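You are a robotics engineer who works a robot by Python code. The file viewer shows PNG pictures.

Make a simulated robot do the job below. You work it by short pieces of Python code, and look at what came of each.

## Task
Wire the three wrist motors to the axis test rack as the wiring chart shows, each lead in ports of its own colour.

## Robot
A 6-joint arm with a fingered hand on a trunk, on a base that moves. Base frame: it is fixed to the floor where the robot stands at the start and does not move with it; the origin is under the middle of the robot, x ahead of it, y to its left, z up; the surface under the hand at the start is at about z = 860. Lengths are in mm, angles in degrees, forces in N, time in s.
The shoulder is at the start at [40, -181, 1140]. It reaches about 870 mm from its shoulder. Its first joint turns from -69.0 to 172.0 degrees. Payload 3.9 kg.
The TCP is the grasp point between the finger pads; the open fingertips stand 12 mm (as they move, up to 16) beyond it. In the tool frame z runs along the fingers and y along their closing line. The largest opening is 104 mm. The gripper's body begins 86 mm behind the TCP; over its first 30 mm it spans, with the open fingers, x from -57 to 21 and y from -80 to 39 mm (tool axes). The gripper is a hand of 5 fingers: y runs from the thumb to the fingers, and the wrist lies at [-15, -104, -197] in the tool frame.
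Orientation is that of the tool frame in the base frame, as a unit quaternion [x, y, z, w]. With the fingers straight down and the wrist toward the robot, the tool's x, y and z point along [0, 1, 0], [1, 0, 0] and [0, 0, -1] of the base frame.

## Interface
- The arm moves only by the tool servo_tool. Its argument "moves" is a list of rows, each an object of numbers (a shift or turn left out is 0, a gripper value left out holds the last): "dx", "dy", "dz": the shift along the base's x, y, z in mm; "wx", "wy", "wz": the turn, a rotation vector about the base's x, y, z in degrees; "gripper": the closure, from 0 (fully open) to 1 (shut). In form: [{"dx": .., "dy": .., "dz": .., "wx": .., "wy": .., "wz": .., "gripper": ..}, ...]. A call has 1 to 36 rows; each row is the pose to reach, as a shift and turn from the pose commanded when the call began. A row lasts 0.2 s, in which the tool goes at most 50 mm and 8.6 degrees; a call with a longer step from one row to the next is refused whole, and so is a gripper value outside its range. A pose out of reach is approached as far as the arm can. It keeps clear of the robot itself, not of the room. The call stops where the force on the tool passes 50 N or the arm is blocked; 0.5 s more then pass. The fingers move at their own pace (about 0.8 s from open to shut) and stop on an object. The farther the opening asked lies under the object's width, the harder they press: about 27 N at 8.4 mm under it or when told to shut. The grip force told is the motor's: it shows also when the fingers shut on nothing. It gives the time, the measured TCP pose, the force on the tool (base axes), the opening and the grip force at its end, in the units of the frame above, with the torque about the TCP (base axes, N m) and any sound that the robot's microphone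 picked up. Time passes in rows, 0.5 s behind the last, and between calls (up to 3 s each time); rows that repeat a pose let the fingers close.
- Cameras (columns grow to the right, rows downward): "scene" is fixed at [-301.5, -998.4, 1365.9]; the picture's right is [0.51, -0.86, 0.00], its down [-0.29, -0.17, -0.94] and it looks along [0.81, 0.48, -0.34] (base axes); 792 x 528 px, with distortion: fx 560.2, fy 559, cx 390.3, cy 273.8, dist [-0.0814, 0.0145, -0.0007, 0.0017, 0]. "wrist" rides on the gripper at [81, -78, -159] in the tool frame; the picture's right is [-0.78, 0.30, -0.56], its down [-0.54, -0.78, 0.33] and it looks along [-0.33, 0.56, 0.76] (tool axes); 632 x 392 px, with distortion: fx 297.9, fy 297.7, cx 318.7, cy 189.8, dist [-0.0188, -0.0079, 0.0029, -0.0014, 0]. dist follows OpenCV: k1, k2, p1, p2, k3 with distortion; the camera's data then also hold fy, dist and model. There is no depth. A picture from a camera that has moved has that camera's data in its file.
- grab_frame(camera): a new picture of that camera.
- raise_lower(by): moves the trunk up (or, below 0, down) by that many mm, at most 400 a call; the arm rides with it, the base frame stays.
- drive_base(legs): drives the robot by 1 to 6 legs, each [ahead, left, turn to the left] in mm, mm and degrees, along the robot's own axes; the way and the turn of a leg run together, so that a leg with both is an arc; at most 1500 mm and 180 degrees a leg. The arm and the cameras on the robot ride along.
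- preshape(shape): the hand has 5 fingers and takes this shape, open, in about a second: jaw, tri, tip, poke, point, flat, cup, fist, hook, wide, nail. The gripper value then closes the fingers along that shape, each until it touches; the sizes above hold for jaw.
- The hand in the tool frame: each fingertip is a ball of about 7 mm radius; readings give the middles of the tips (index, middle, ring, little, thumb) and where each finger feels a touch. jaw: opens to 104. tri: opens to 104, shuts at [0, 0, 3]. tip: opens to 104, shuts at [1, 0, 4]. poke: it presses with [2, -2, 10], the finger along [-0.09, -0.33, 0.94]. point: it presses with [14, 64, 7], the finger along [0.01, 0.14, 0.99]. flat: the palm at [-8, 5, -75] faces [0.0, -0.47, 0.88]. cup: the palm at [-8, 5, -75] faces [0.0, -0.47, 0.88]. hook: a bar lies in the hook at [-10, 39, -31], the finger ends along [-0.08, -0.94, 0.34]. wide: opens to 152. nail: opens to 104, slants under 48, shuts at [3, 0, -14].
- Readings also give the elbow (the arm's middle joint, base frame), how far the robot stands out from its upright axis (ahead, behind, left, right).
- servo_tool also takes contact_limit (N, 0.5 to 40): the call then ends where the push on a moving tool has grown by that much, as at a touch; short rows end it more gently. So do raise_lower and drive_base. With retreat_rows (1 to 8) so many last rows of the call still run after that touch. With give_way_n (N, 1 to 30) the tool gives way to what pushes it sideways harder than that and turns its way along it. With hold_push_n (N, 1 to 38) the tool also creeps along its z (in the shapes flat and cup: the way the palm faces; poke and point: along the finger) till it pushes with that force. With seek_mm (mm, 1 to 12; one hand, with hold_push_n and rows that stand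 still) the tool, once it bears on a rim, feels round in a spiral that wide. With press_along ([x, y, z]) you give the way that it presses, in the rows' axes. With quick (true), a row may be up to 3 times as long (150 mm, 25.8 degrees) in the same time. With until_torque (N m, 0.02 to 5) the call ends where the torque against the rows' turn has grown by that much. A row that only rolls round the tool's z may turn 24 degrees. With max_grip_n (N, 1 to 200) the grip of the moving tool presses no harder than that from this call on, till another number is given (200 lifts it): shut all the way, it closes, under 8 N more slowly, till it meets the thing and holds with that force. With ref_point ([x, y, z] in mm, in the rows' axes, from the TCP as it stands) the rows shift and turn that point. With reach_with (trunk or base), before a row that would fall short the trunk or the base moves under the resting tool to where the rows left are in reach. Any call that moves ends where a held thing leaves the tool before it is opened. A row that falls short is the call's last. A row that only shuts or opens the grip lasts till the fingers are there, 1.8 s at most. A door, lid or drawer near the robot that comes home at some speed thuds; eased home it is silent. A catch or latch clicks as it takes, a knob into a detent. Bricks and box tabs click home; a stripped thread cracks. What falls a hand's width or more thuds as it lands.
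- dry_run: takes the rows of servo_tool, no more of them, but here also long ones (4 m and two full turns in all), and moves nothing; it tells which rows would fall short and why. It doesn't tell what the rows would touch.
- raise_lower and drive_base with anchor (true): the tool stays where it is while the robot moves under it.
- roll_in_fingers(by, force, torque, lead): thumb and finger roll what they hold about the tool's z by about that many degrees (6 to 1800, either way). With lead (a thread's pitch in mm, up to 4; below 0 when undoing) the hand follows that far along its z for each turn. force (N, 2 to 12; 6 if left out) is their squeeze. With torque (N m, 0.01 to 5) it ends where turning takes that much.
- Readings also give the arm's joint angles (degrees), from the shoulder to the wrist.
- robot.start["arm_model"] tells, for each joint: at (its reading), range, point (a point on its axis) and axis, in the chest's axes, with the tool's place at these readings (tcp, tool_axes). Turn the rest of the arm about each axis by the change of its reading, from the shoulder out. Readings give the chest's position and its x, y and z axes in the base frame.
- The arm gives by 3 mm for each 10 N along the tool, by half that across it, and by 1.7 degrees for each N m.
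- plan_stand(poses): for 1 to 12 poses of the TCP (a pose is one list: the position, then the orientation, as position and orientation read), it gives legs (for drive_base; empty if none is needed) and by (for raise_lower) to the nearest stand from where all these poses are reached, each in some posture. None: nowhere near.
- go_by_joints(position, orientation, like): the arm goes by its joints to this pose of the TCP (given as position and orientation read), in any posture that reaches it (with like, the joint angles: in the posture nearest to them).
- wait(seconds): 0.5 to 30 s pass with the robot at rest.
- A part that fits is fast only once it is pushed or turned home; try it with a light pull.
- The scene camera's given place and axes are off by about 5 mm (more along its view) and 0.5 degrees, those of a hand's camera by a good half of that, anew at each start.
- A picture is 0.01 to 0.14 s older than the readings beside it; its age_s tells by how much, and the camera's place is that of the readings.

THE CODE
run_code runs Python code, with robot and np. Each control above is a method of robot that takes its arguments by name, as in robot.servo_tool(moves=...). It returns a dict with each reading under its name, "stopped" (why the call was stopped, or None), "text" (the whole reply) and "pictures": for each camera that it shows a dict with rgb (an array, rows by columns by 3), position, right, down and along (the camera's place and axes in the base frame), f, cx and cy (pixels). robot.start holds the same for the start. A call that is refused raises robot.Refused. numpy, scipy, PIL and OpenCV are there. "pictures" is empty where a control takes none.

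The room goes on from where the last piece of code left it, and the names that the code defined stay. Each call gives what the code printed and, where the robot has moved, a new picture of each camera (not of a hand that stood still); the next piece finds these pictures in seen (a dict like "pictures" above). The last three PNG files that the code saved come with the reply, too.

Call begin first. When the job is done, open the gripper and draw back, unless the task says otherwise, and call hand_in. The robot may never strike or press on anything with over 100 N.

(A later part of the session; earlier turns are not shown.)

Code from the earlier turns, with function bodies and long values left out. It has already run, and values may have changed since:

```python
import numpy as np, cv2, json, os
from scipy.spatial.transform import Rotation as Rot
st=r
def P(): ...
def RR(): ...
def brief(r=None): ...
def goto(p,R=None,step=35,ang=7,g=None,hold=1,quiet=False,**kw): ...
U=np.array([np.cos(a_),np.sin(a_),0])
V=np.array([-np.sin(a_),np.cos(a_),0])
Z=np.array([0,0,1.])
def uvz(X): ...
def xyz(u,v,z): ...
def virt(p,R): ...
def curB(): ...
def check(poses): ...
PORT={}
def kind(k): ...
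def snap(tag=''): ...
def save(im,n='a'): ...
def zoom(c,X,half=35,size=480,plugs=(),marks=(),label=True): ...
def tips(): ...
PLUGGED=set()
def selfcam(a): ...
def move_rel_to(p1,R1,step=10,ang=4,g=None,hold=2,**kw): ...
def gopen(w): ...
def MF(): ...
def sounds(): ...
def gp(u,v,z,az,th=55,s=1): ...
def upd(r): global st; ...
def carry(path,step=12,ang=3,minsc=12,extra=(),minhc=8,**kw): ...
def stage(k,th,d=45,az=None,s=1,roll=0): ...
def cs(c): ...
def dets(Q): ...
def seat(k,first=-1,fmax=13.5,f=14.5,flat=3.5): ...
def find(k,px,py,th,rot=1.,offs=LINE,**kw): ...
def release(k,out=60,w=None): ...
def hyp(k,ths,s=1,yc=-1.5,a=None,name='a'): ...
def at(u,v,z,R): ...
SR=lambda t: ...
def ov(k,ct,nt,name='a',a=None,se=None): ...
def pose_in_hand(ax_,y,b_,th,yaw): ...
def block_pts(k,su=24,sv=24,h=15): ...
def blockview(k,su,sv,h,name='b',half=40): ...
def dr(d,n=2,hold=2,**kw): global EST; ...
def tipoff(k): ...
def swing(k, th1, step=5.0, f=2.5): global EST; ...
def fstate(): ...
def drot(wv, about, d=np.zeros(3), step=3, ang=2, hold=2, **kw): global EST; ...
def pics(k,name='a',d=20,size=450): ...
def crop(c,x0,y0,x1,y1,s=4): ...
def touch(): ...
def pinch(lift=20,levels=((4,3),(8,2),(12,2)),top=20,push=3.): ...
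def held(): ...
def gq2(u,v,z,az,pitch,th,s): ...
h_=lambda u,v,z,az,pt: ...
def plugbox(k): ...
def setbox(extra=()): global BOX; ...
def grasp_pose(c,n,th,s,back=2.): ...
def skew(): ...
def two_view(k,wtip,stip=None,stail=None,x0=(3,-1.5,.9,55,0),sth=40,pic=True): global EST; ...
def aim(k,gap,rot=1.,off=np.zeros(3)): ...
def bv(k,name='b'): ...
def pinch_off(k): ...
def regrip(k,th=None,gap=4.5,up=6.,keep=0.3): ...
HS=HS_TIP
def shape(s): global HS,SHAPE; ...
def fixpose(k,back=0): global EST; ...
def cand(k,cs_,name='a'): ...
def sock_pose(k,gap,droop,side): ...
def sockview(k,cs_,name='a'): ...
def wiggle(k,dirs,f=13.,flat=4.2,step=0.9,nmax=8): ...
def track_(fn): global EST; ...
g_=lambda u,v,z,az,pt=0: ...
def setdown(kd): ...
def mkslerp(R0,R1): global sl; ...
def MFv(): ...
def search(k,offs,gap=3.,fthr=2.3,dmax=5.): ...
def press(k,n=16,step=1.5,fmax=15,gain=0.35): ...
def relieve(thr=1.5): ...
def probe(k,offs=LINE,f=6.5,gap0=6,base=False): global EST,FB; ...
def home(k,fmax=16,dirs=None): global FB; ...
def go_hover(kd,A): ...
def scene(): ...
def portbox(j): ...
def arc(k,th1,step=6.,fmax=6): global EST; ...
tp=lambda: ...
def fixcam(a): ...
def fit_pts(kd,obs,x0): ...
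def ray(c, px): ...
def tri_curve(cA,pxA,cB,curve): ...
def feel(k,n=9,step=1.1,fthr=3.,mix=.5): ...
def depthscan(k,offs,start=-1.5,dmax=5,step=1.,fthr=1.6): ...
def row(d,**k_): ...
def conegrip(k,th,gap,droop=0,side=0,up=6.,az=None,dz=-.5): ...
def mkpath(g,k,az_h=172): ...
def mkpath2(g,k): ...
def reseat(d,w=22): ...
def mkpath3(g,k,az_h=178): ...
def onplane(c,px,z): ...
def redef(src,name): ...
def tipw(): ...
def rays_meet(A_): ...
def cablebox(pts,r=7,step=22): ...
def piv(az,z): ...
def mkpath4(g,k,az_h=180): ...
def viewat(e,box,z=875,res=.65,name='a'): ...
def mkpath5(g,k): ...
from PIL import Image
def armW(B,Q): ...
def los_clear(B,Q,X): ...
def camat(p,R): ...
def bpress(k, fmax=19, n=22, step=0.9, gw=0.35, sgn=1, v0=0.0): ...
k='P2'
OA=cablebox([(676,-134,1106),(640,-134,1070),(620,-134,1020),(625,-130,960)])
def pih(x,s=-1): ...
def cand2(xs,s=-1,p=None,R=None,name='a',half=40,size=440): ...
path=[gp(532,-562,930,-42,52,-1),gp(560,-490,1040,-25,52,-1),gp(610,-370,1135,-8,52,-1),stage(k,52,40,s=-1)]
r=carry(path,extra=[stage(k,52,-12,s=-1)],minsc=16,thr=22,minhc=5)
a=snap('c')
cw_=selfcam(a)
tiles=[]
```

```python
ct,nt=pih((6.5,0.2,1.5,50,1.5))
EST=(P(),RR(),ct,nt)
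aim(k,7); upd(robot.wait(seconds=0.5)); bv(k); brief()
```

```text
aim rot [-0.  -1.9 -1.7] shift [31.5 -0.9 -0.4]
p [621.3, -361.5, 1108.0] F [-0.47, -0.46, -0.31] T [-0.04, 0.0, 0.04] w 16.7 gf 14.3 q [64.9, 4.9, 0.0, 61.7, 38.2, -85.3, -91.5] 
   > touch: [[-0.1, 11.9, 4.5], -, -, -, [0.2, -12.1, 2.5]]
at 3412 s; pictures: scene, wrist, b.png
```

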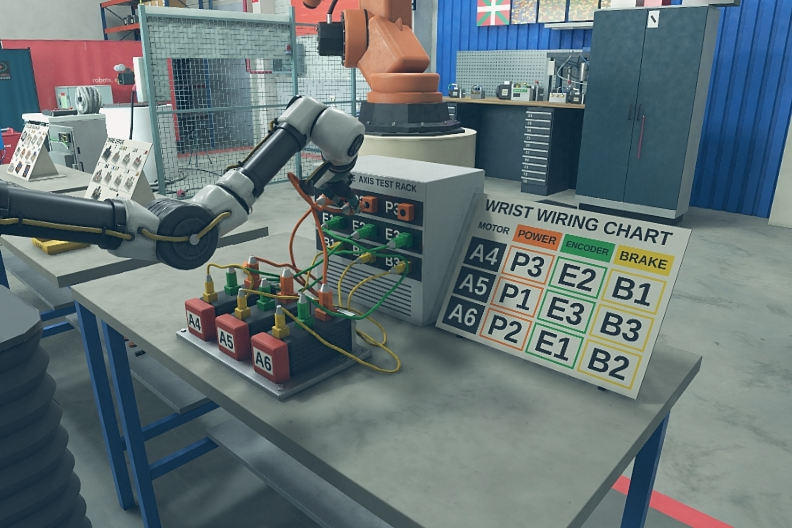

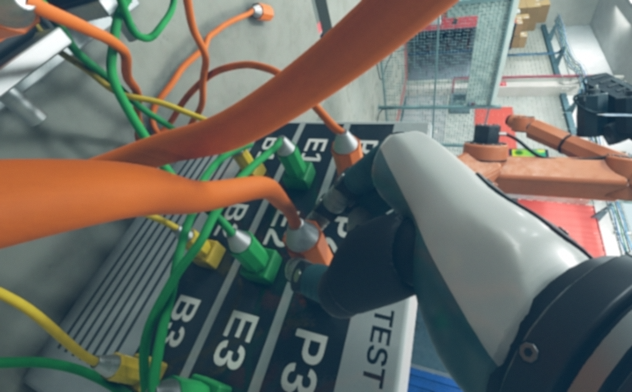

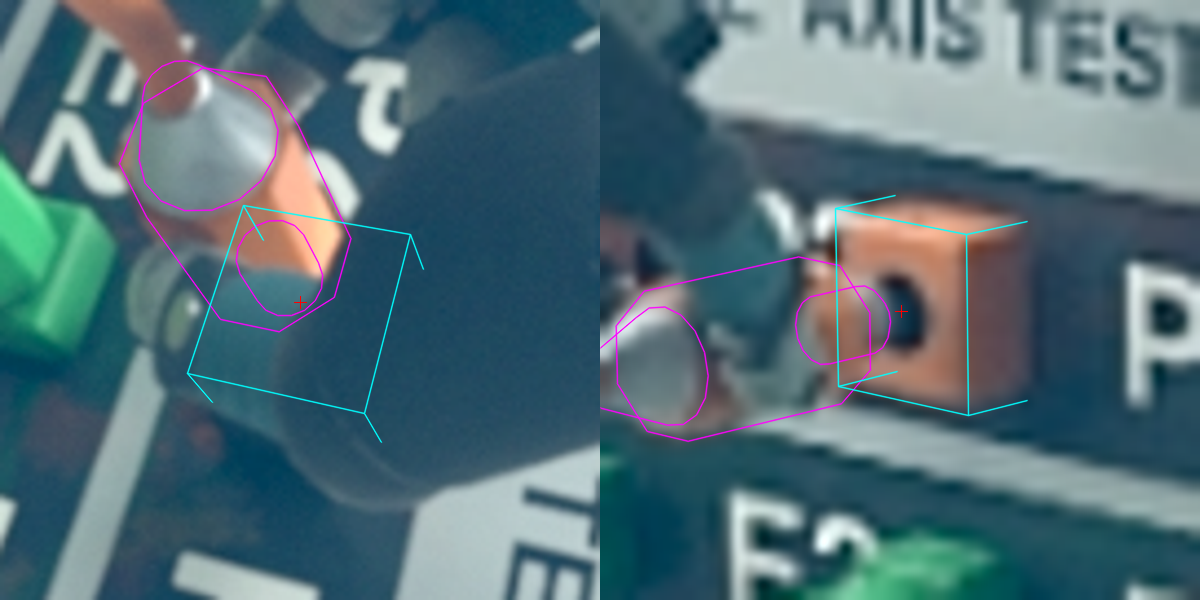

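```python
r=probe(k,[(0,0),(1.5,0),(-1.5,0),(0,1.5),(0,-1.5)],gap0=7,base=True); print(r); brief(); sockview(k,[(3,0,0),(5,0,0),(7,0,0)])
```

```text
off (0, 0) [0.7, 0.5, 1.2, 2.0] lat [0.  0.4 0.3]
True
0.7:3.7(1.2,0.4) 2.7:3.8(0.4,-0.3) 2.7:3.9(0.2,-0.1) 4.8:5.7(0.1,0.0) 5.0:7.0(0.1,0.1)
['touch: [[0.7, 11.8, 3.4], -, -, -, [0.3, -11.3, 2.4]]']
True
p [637.8, -363.7, 1109.4] F [-7.06, 1.44, -0.49] T [0.03, 0.03, 0.01] w 16.9 gf 13.8 q [69.7, 4.8, 0.0, 51.9, 38.7, -81.6, -94.8] 
   > touch: [[0.7, 11.8, 3.4], -, -, -, [0.3, -11.3, 2.4]]
at 3422 s; pictures: scene, wrist, b.png, a.png
```

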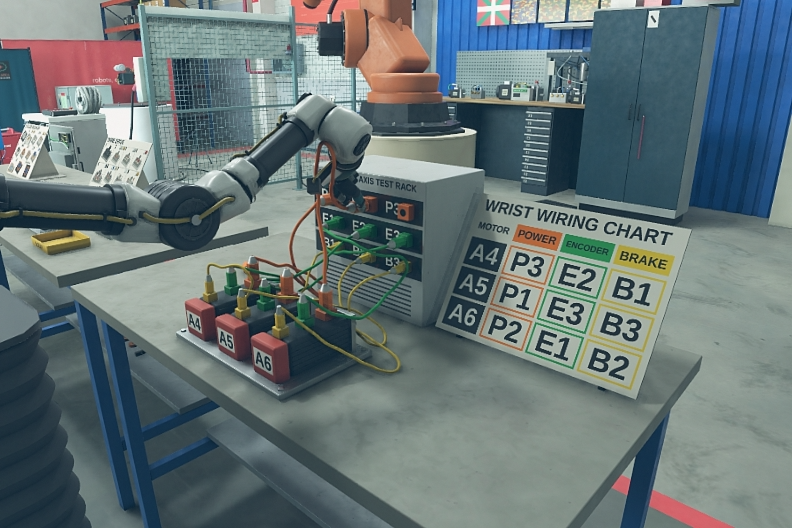

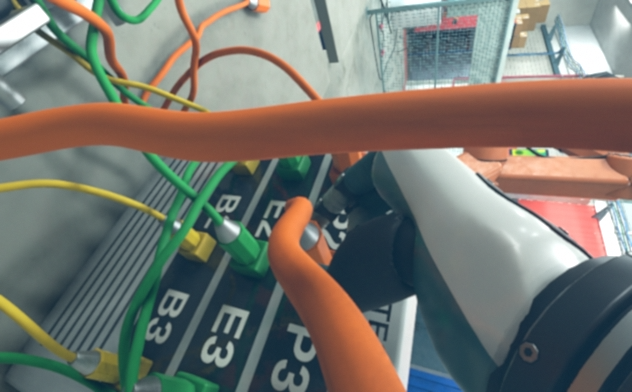

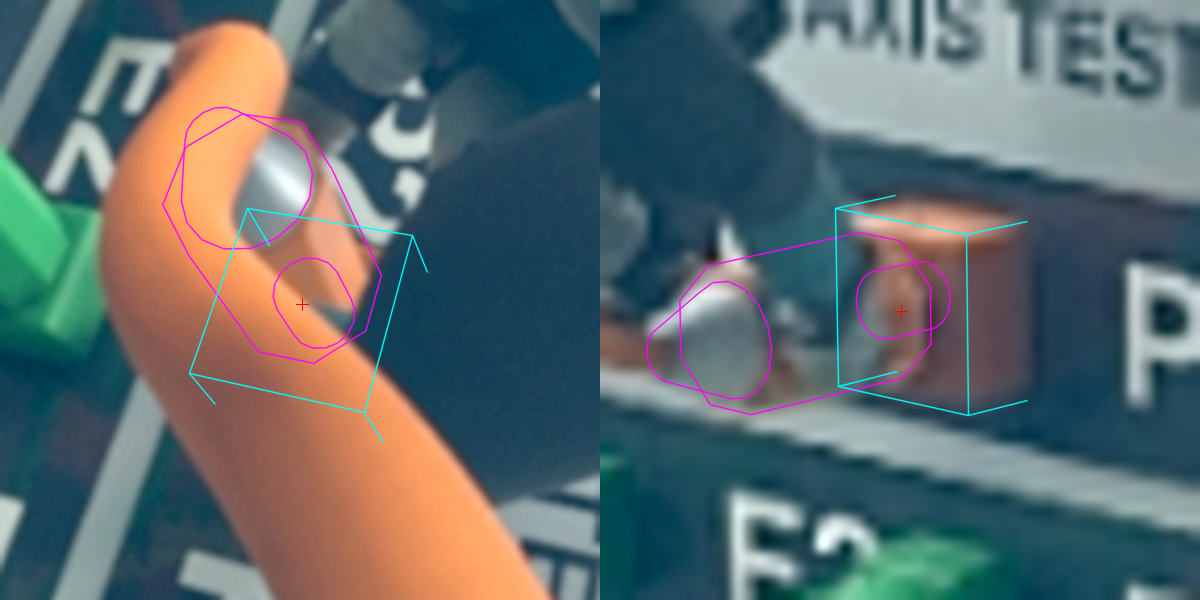

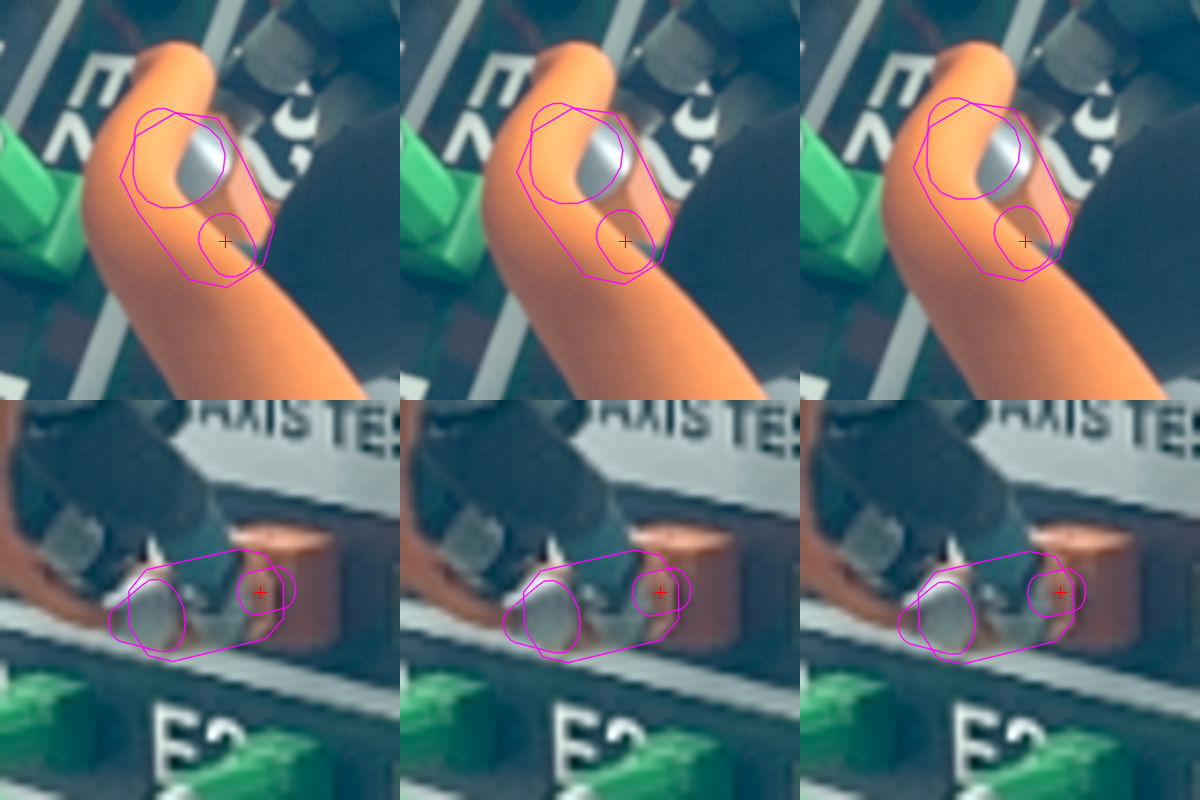

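```python
s_=scene(); im=s_['rgb']
Image.fromarray(im[90:330,230:430]).resize((1000,1200),Image.LANCZOS).save('z.png')
print(uvz(P()+RR()@np.array([81,-78,-159.])), uvz(P()+RR()@np.array([-15,-104,-197.])), np.round(HS).tolist())
```

```text
[ 529.6 -305.7 1178.9] [ 577.8 -333.7 1269.5] [[0.0, -30.0, -17.0, 10.0], [0.0, -40.0, -45.0, 12.0], [0.0, -45.0, -65.0, 17.0], [0.0, -48.0, -90.0, 19.0], [3.0, 30.0, -17.0, 9.0], [8.0, 35.0, -45.0, 9.0], [12.0, 30.0, -70.0, 10.0], [12.0, 30.0, -90.0, 11.0], [-9.0, 30.0, -34.0, 9.0], [-9.0, 5.0, -34.0, 9.0], [-27.0, 30.0, -36.0, 9.0], [-27.0, 5.0, -36.0, 9.0], [-46.0, 28.0, -47.0, 9.0], [-42.0, 5.0, -45.0, 9.0], [-48.0, 28.0, -85.0, 10.0], [-48.0, 0.0, -105.0, 12.0], [-44.0, -30.0, -120.0, 14.0], [-40.0, -55.0, -135.0, 18.0], [5.0, 0.0, -110.0, 16.0], [2.0, -35.0, -125.0, 20.0], [-15.0, -65.0, -145.0, 40.0], [-15.0, -104.0, -197.0, 48.0], [86.0, -85.0, -168.0, 25.0]]
at 3422 s; pictures: z.png
```

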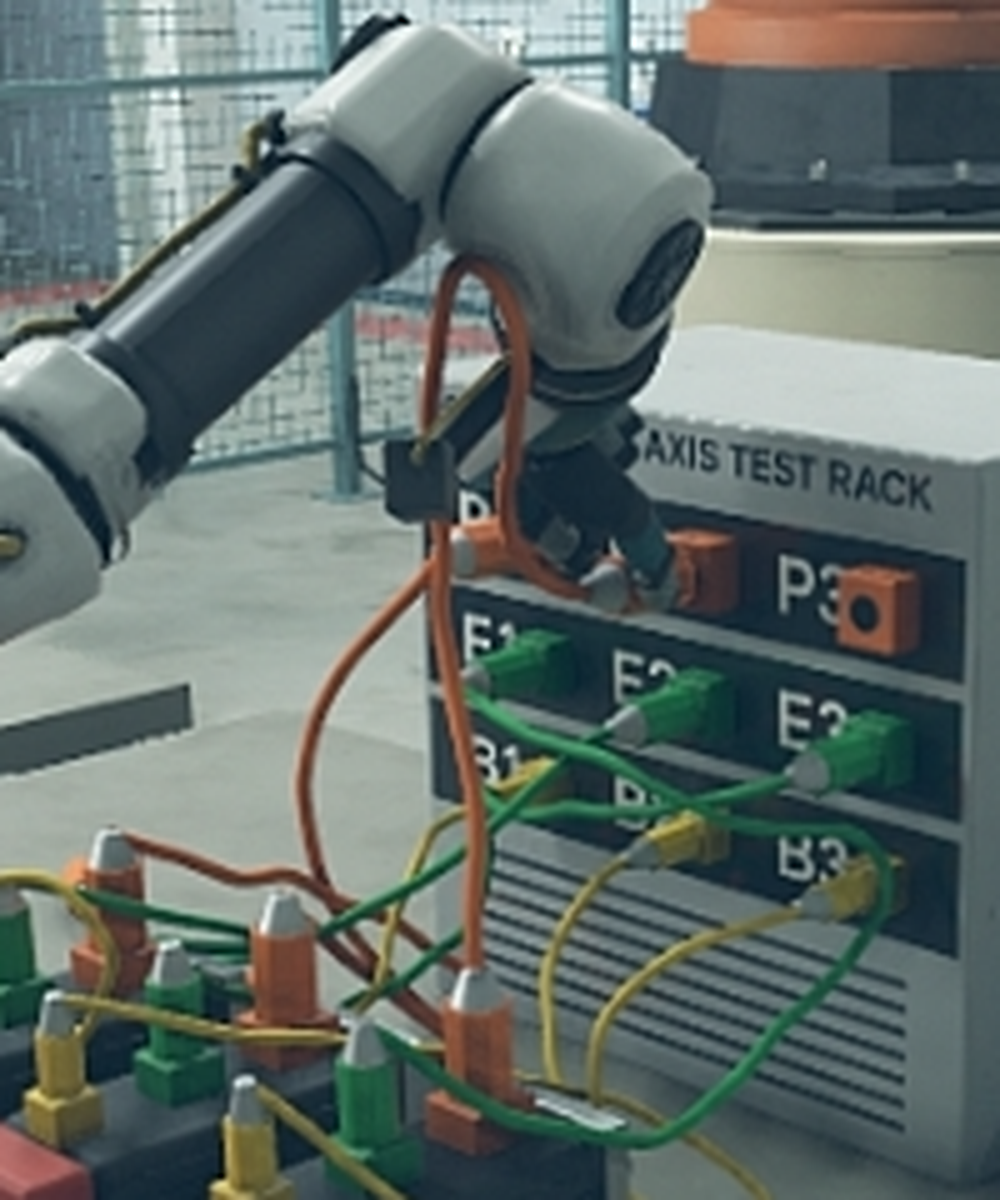

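```python
def unload(thr=1.5,n=7):
    for i in range(n):
        f=MF()
        if f[0]>-thr: break
        dr(float(np.clip(0.3*f[0],-2,-0.6))*U)
    print('unloaded',MF(),uvz(P()))
def closecone():
    for f_,n_ in ((4,4),(8,2)):
        upd(robot.servo_tool(moves=[{'gripper':1}]*n_,max_grip_n=f_)); print(f_,st['grip_width'],st['grasp_force'],MF(),skew(),touch())
unload()
upd(robot.servo_tool(moves=[{'gripper':gopen(32)}]*4)); print(MF(),sounds())
sockview(k,[(3,0,0),(4.5,0,0),(4.5,3,0)])
print(uvz(P()+RR()@np.array([0.3,0,3.8])), uvz(PORT[k]))
```

```text
unloaded [-0.3 -0.  -0.4] [ 695.1 -233.8 1109.2]
[-0.1  0.1 -0.2] []
[ 697.3 -233.8 1106.3] [ 726.1 -233.5 1106.3]
at 3427 s; pictures: scene, wrist, a.png
```

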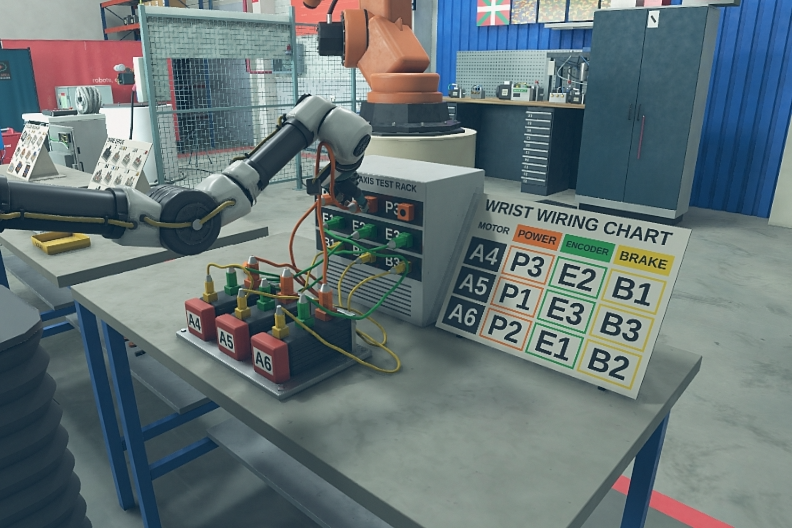

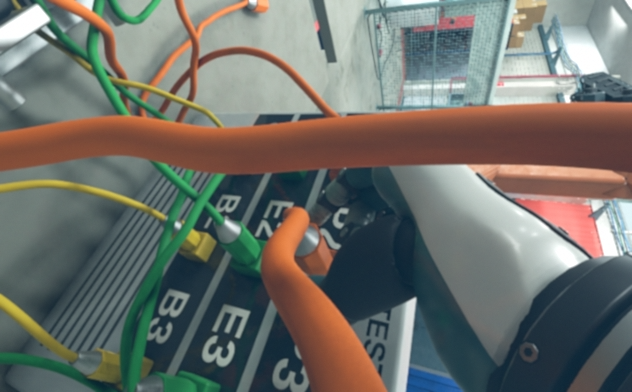

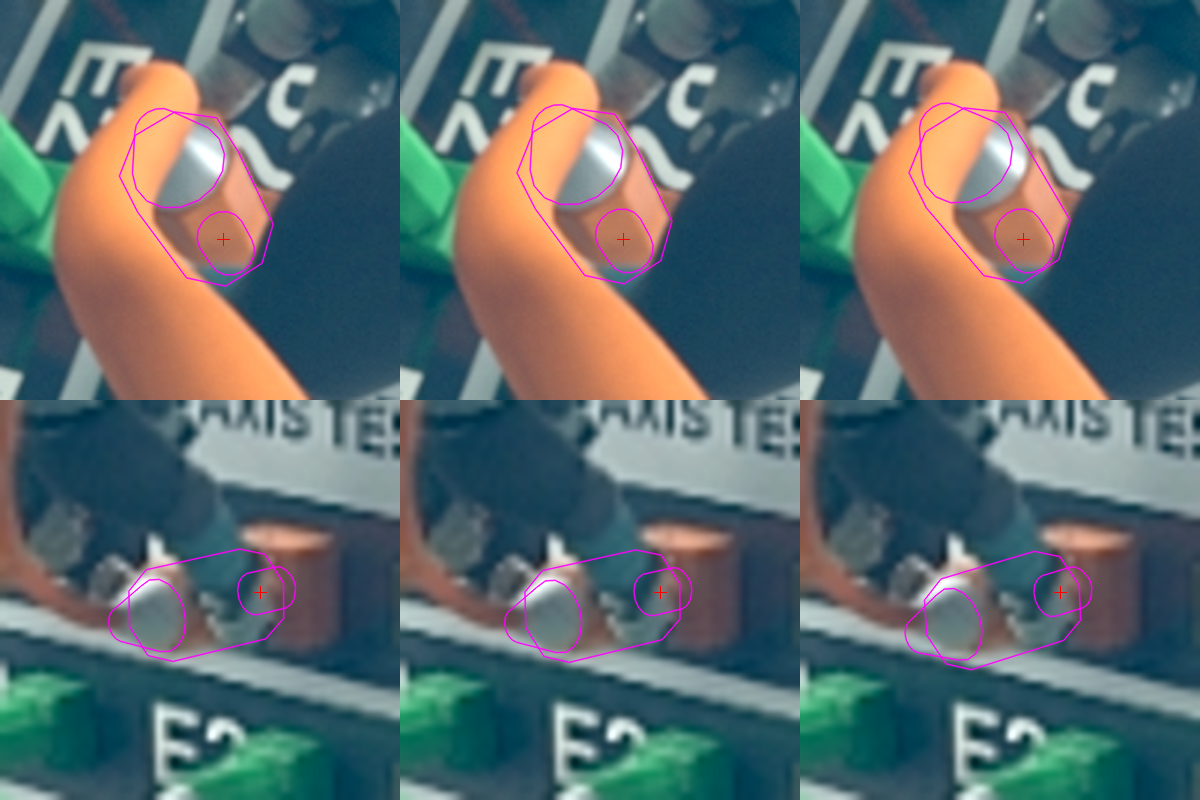

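```python
pt=np.array([0.3,0,3.8])
R1=Rot.from_rotvec(-np.radians(7)*V).as_matrix()@RR()
p1=xyz(679.3,-233.8,1107.0)-R1@pt
sc=check([(p1,R1)])
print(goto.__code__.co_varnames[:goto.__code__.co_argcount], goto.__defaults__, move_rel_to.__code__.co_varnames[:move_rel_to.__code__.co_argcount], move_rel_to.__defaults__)
if sc[0]>8:
    track_(lambda: move_rel_to(p1,R1,step=5,ang=2,hold=2))
    print(uvz(P()+RR()@pt), MF())
    closecone(); pics(k)
```

```text
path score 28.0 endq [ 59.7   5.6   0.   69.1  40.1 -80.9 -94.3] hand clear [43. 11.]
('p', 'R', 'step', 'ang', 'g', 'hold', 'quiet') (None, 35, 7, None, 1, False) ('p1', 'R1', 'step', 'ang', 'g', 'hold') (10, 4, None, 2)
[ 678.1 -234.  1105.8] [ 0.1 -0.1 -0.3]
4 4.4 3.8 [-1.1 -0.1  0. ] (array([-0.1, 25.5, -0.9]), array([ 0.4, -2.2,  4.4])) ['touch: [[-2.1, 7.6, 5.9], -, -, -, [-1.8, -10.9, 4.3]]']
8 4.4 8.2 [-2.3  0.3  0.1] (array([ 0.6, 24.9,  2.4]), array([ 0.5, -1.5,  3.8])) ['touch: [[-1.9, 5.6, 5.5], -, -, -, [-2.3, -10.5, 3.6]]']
at 3431 s; pictures: scene, wrist, a.png
```

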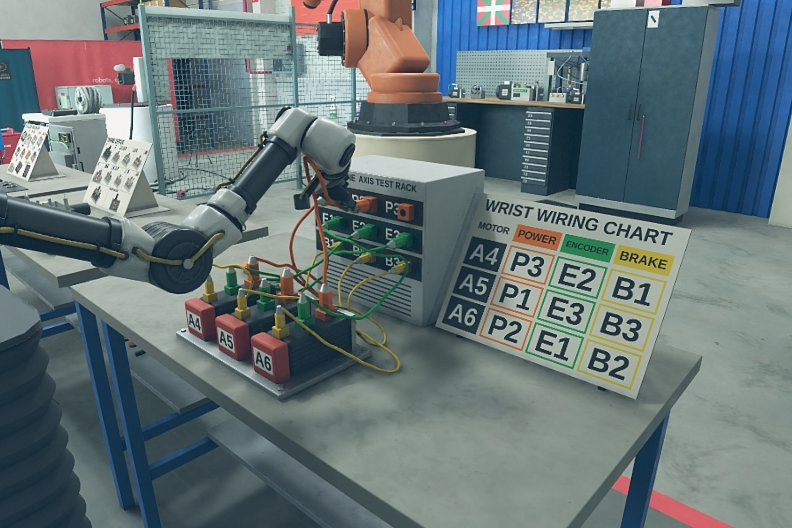

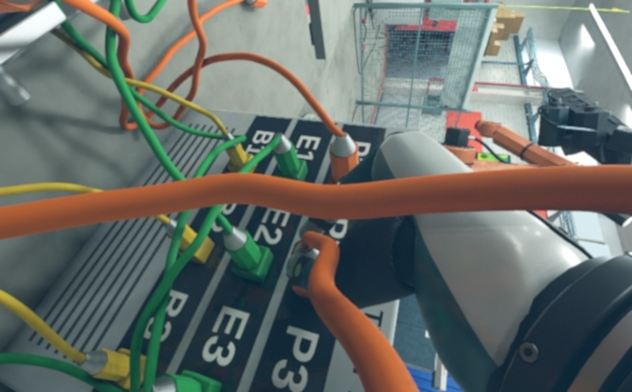

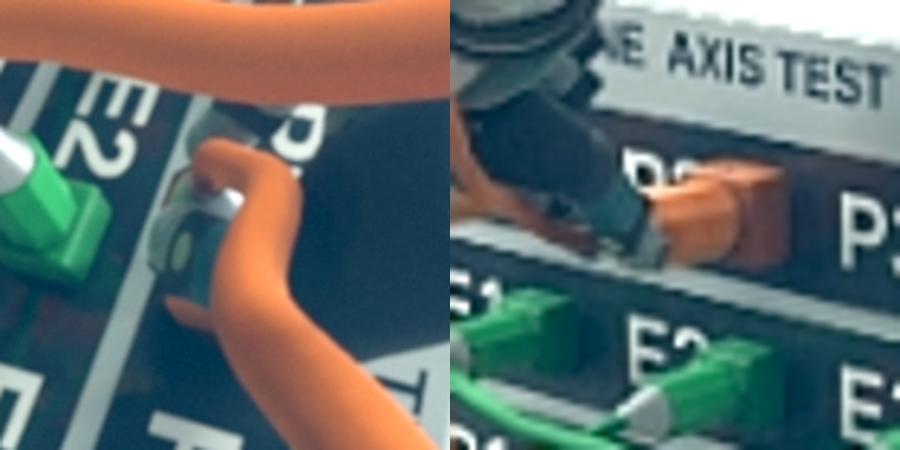

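```python
reseat(2.0*Z,w=28); print(uvz(P()+RR()@pt))
def cdir():
    T_=tips() if False else np.array(st['fingertips']); 
    import re
    t=re.findall(r'\[(-?[\d.]+), (-?[\d.]+), (-?[\d.]+)\]',touch()[0]); t=np.array(t,float)
    if len(t)<2: return None
    return [uvz(RR()@(t[0]-T_[0])).round(1), uvz(RR()@(t[-1]-T_[4])).round(1)]
for i in range(3):
    upd(robot.wait(seconds=0.5)); print(cdir())
```

```text
4 10.3 4.2 [-0.3 -0.3  0.1] [ 1.1 27.6  0.8] [ 0.8 -2.   3.4] ['touch: [[-0.4, 6.5, 5.5], -, -, -, [-1.6, -10.1, 5.3]]']
8 8.7 7.7 [-1.  -0.7  0. ] [ 0.3 24.9  0.4] [ 0.4 -2.4  3. ] ['touch: [[-1.0, 6.1, 5.3], -, -, -, [-0.6, -10.6, 5.3]]']
[ 678.4 -233.9 1107.6]
[array([ 2.5, -4.4, -0.1]), array([ 3.3,  4.8, -0.3])]
[array([ 2.6, -5. ,  0. ]), array([ 2.2,  4.9, -0.8])]
[array([ 2.5, -4.4, -0.4]), array([ 3.1,  5.2, -0.9])]
at 3437 s; pictures: scene, wrist
```

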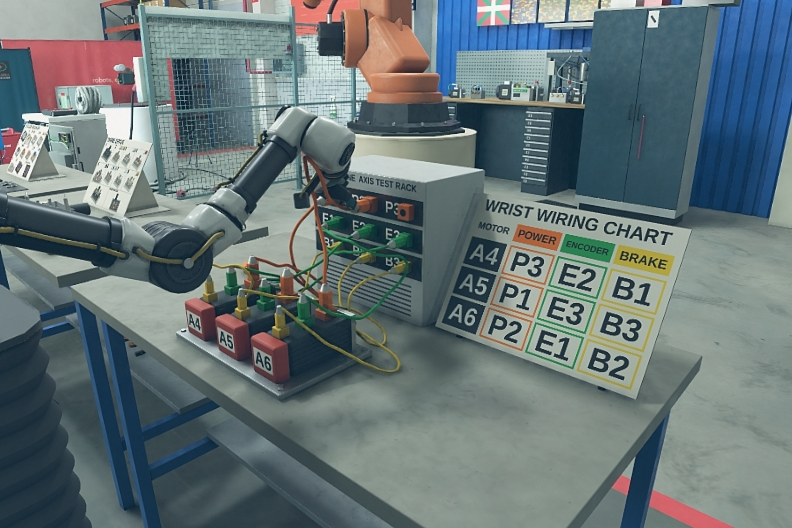

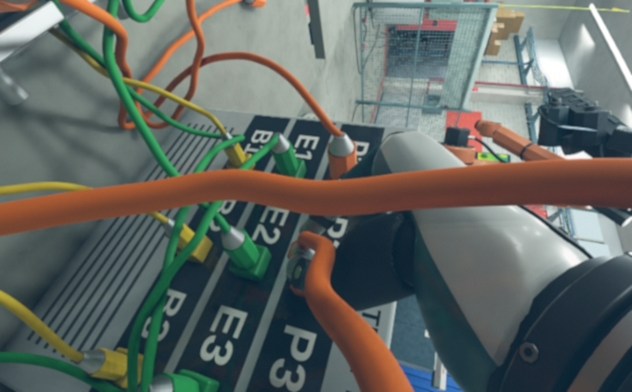

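```python
upd(robot.servo_tool(moves=[{'gripper':1}]*2,max_grip_n=22)); print(MF(),skew(),touch())
res=[]
track_(lambda:res.append(bpress(k,fmax=20,n=14,step=1.1,gw=0.0))); print(res); brief(); pics(k)
```

```text
[-1.8 -0.5  0.2] (array([ 0.7, 23.2,  0.5]), array([ 0.2, -1.6,  3. ])) ['touch: [[-2.7, 7.0, 6.2], -, -, -, [0.1, -9.2, 3.9]]']
0 u675.9 F[-4.9  0.4  0.4] rv12.3 w0.0 [ 0.7 23.2  0.5] []
1 u675.6 F[-6.1  1.  -0.3] rv17.7 w0.0 [ 0.7 23.2  0.5] []
2 u675.8 F[-8.   0.1  0.2] rv14.2 w0.0 [ 0.7 23.2  0.5] []
3 u675.8 F[-10.6   0.2  -0. ] rv3.7 w0.0 [ 0.7 23.2  0.5] []
4 u676.0 F[-11.1   0.    0.2] rv6.6 w0.0 [-0.6 23.   0.1] []
5 u676.5 F[-13.1   0.6   0.2] rv-0.9 w0.0 [-0.6 23.   0.1] []
6 u677.5 F[-13.1   1.5  -0. ] rv2.2 w0.0 [-0.4 23.4  0.6] []
7 u678.3 F[-14.8   0.7   0.1] rv2.7 w0.0 [-2.2 24.3 -0.9] []
8 u678.2 F[-16.7   0.8  -0.3] rv3.9 w0.0 [-0.3 23.5 -0.3] []
9 u682.5 F[-13.1   0.4  -0.8] rv1.1 w0.0 [-2.2 24.2 -0.1] ['heard: snap']
[True]
p [624.5, -359.9, 1110.2] F [-12.83, 2.9, -0.75] T [-0.03, 0.02, 0.08] w 6.9 gf 21.8 q [61.0, 5.0, 0.0, 67.1, 39.0, -81.1, -94.2] 
   > touch: [[0.0, 8.0, 5.3], -, -, -, [2.2, -9.4, 4.9]]
   > heard: snap
at 3445 s; pictures: scene, wrist, a.png
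```

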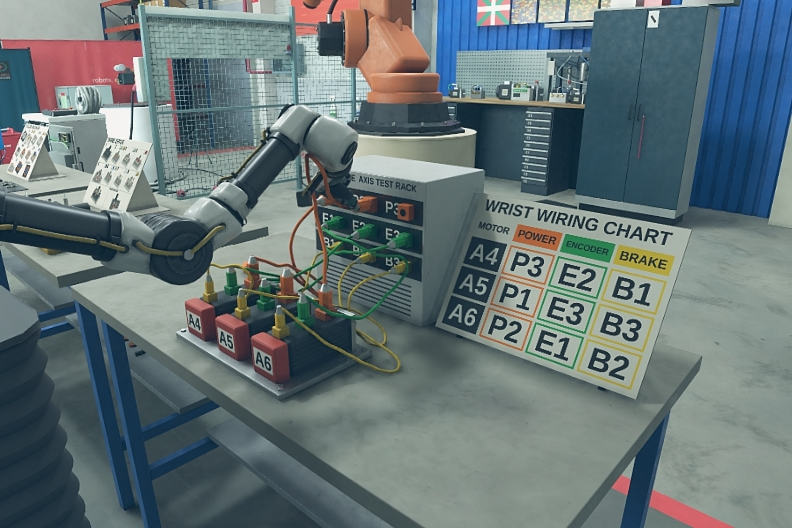

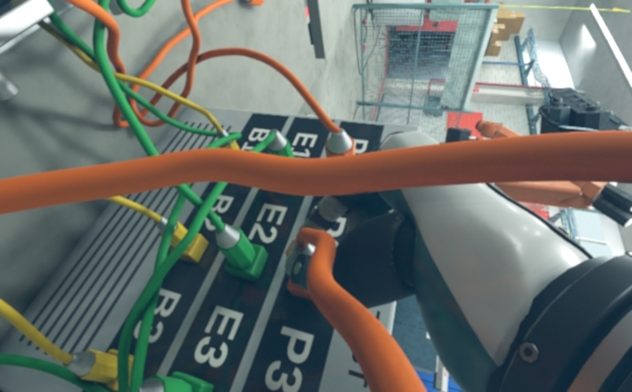

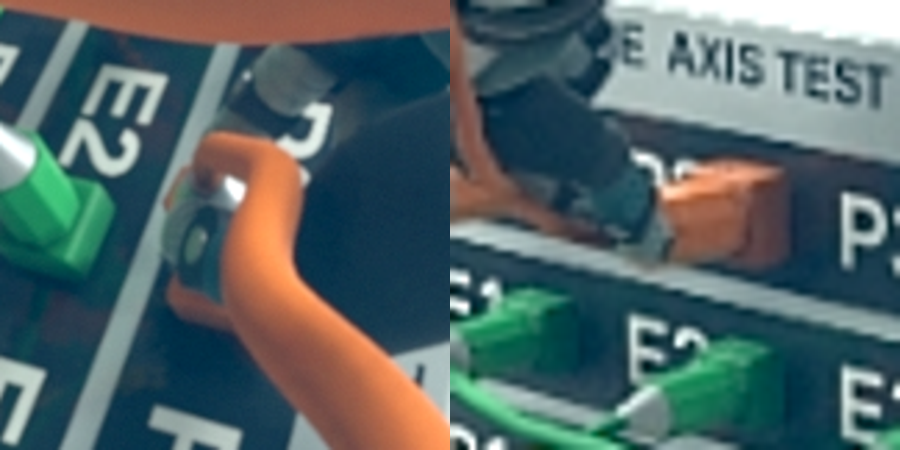

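```python
unload(thr=2.0)
upd(robot.servo_tool(moves=[{'gripper':gopen(34)}]*4)); print(MF(),sounds())
PLUGGED.add(k)
upd(robot.wait(seconds=1.0))
s_=scene(); a=snap('l'); im=s_['rgb']
Image.fromarray(im[100:320,250:410]).resize((960,1320),Image.LANCZOS).save('z.png')
print(uvz(P()+RR()@np.array([81,-78,-159.])), uvz(P()+RR()@np.array([-15,-104,-197.])))
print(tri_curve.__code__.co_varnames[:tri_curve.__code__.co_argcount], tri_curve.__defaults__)
```

```text
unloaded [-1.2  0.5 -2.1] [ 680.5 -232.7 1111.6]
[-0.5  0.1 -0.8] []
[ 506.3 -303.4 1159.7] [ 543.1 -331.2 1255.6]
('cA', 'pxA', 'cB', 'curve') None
at 3450 s; pictures: scene, wrist, z.png
```

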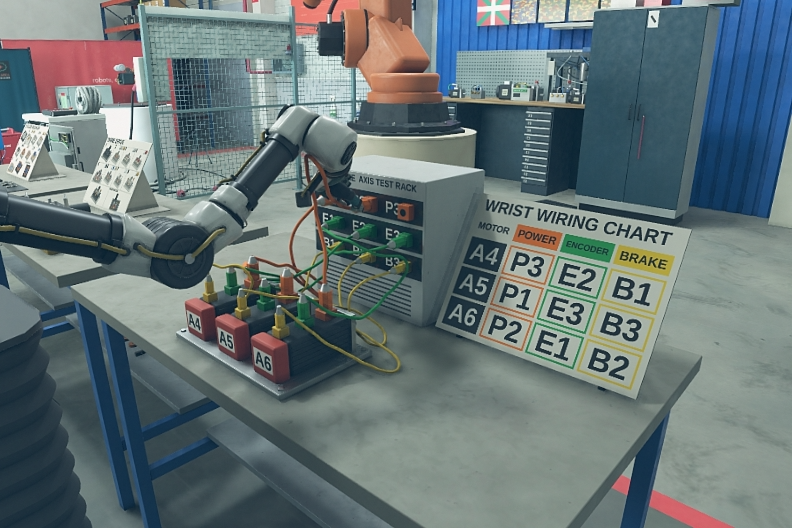

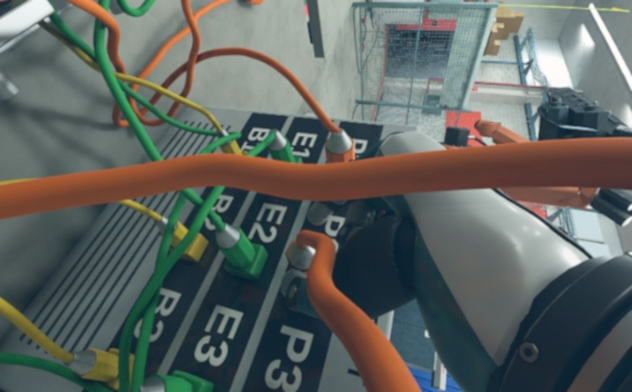

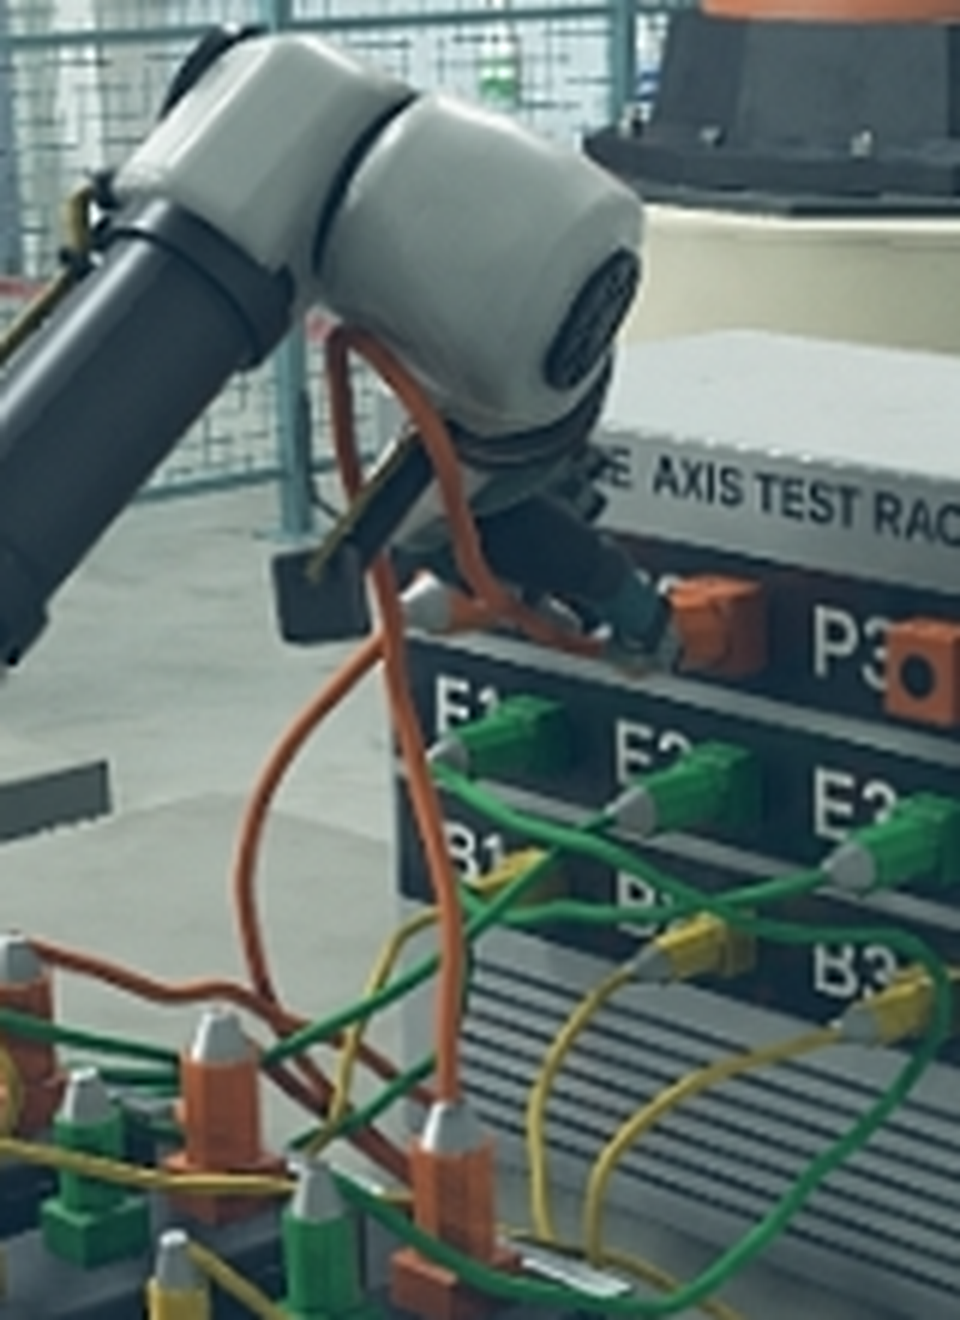

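```python
def soft(d,wv=np.zeros(3),n=None,lim=2.5):
    d=np.array(d,float); wv=np.array(wv,float)
    n=n or int(max(np.linalg.norm(d)/5,np.linalg.norm(wv)/2,1)+0.999)
    rows=[dict(dx=float(d[0]*i/n),dy=float(d[1]*i/n),dz=float(d[2]*i/n),wx=float(wv[0]*i/n),wy=float(wv[1]*i/n),wz=float(wv[2]*i/n)) for i in range(1,n+1)]
    upd(robot.servo_tool(moves=rows+[rows[-1]]*2,contact_limit=lim)); print(st['stopped'],MF(),uvz(P()),sounds())
def sz(box=(90,320,240,420),f=5):
    im=scene()['rgb'][box[0]:box[1],box[2]:box[3]]
    return np.array(Image.fromarray(im).resize((im.shape[1]*f,im.shape[0]*f),Image.LANCZOS))
sc=check([(P()+60*Z,RR())])
tl=[]
if sc[0]>8:
    for i in range(2):
        soft(25*Z); tl.append(sz(f=4))
        if st['stopped']: break
save(np.hstack(tl),'z')
```

```text
path score 28.1 endq [ 67.    5.1   0.   66.4  38.9 -85.1 -91.5] hand clear [48.  4.]
None [ 0.3 -0.3 -0.1] [ 680.7 -231.  1136.2] []
None [ 0.3  0.  -0.6] [ 679.9 -232.2 1160.4] []
at 3454 s; pictures: scene, wrist, z.png
```

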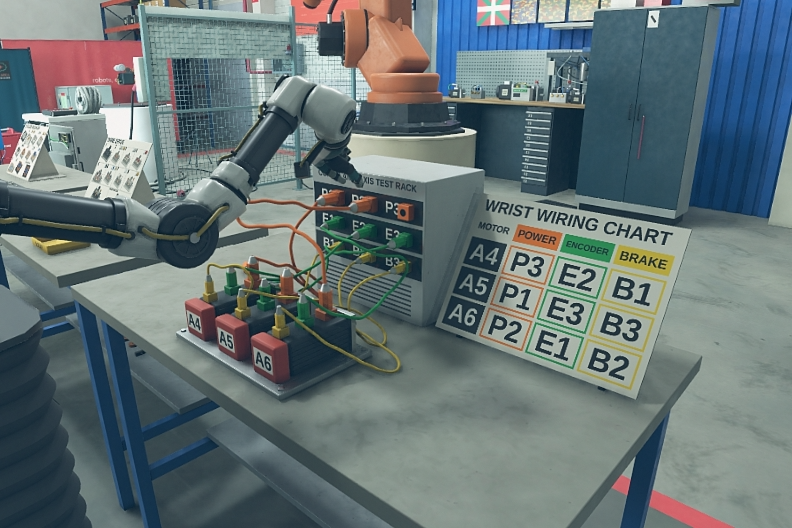

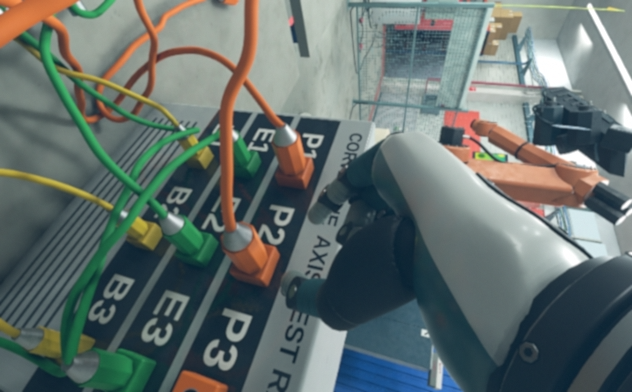

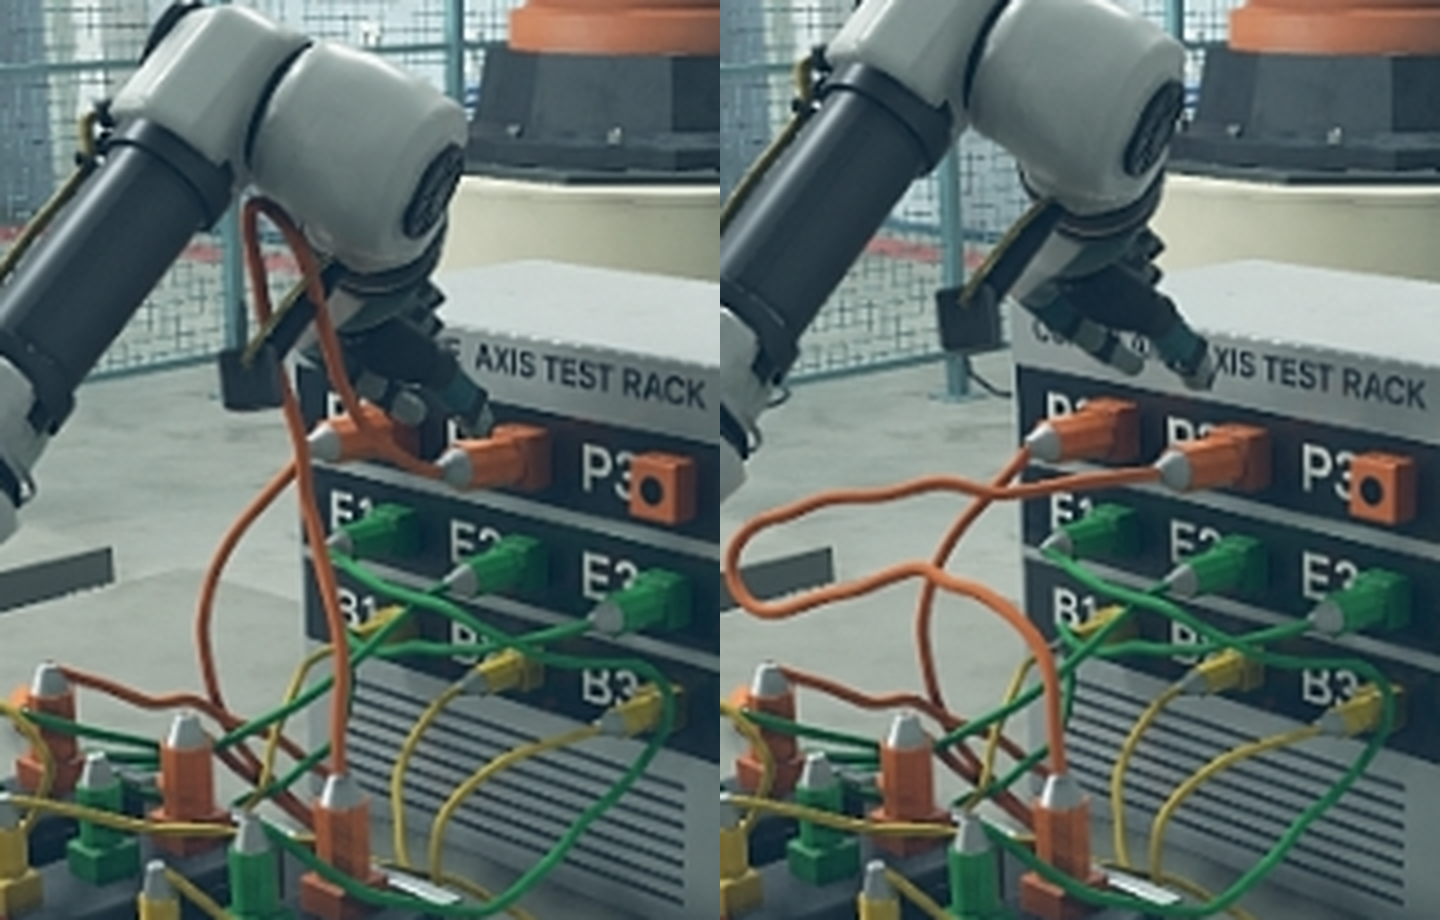

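```python
p1=P()+90*Z-40*U
sc=check([(p1,RR())])
if sc[0]>8: goto(p1,RR())
upd(robot.wait(seconds=4)); a1=snap('l'); s1=scene()
save(sz((120,380,170,440),4),'z')
```

```text
path score 18.5 endq [ 70.3   5.6   0.   77.5  39.4 -96.5 -82.8] hand clear [72.  0.]
p [583.2, -350.2, 1251.1] F [-0.1, 0.3, -0.4] T [-0.02, -0.01, -0.02] w 36.1 gf 0.0 q [69.9, 5.1, 0.0, 78.9, 38.6, -97.4, -82.0]
at 3459 s; pictures: scene, wrist, z.png
```

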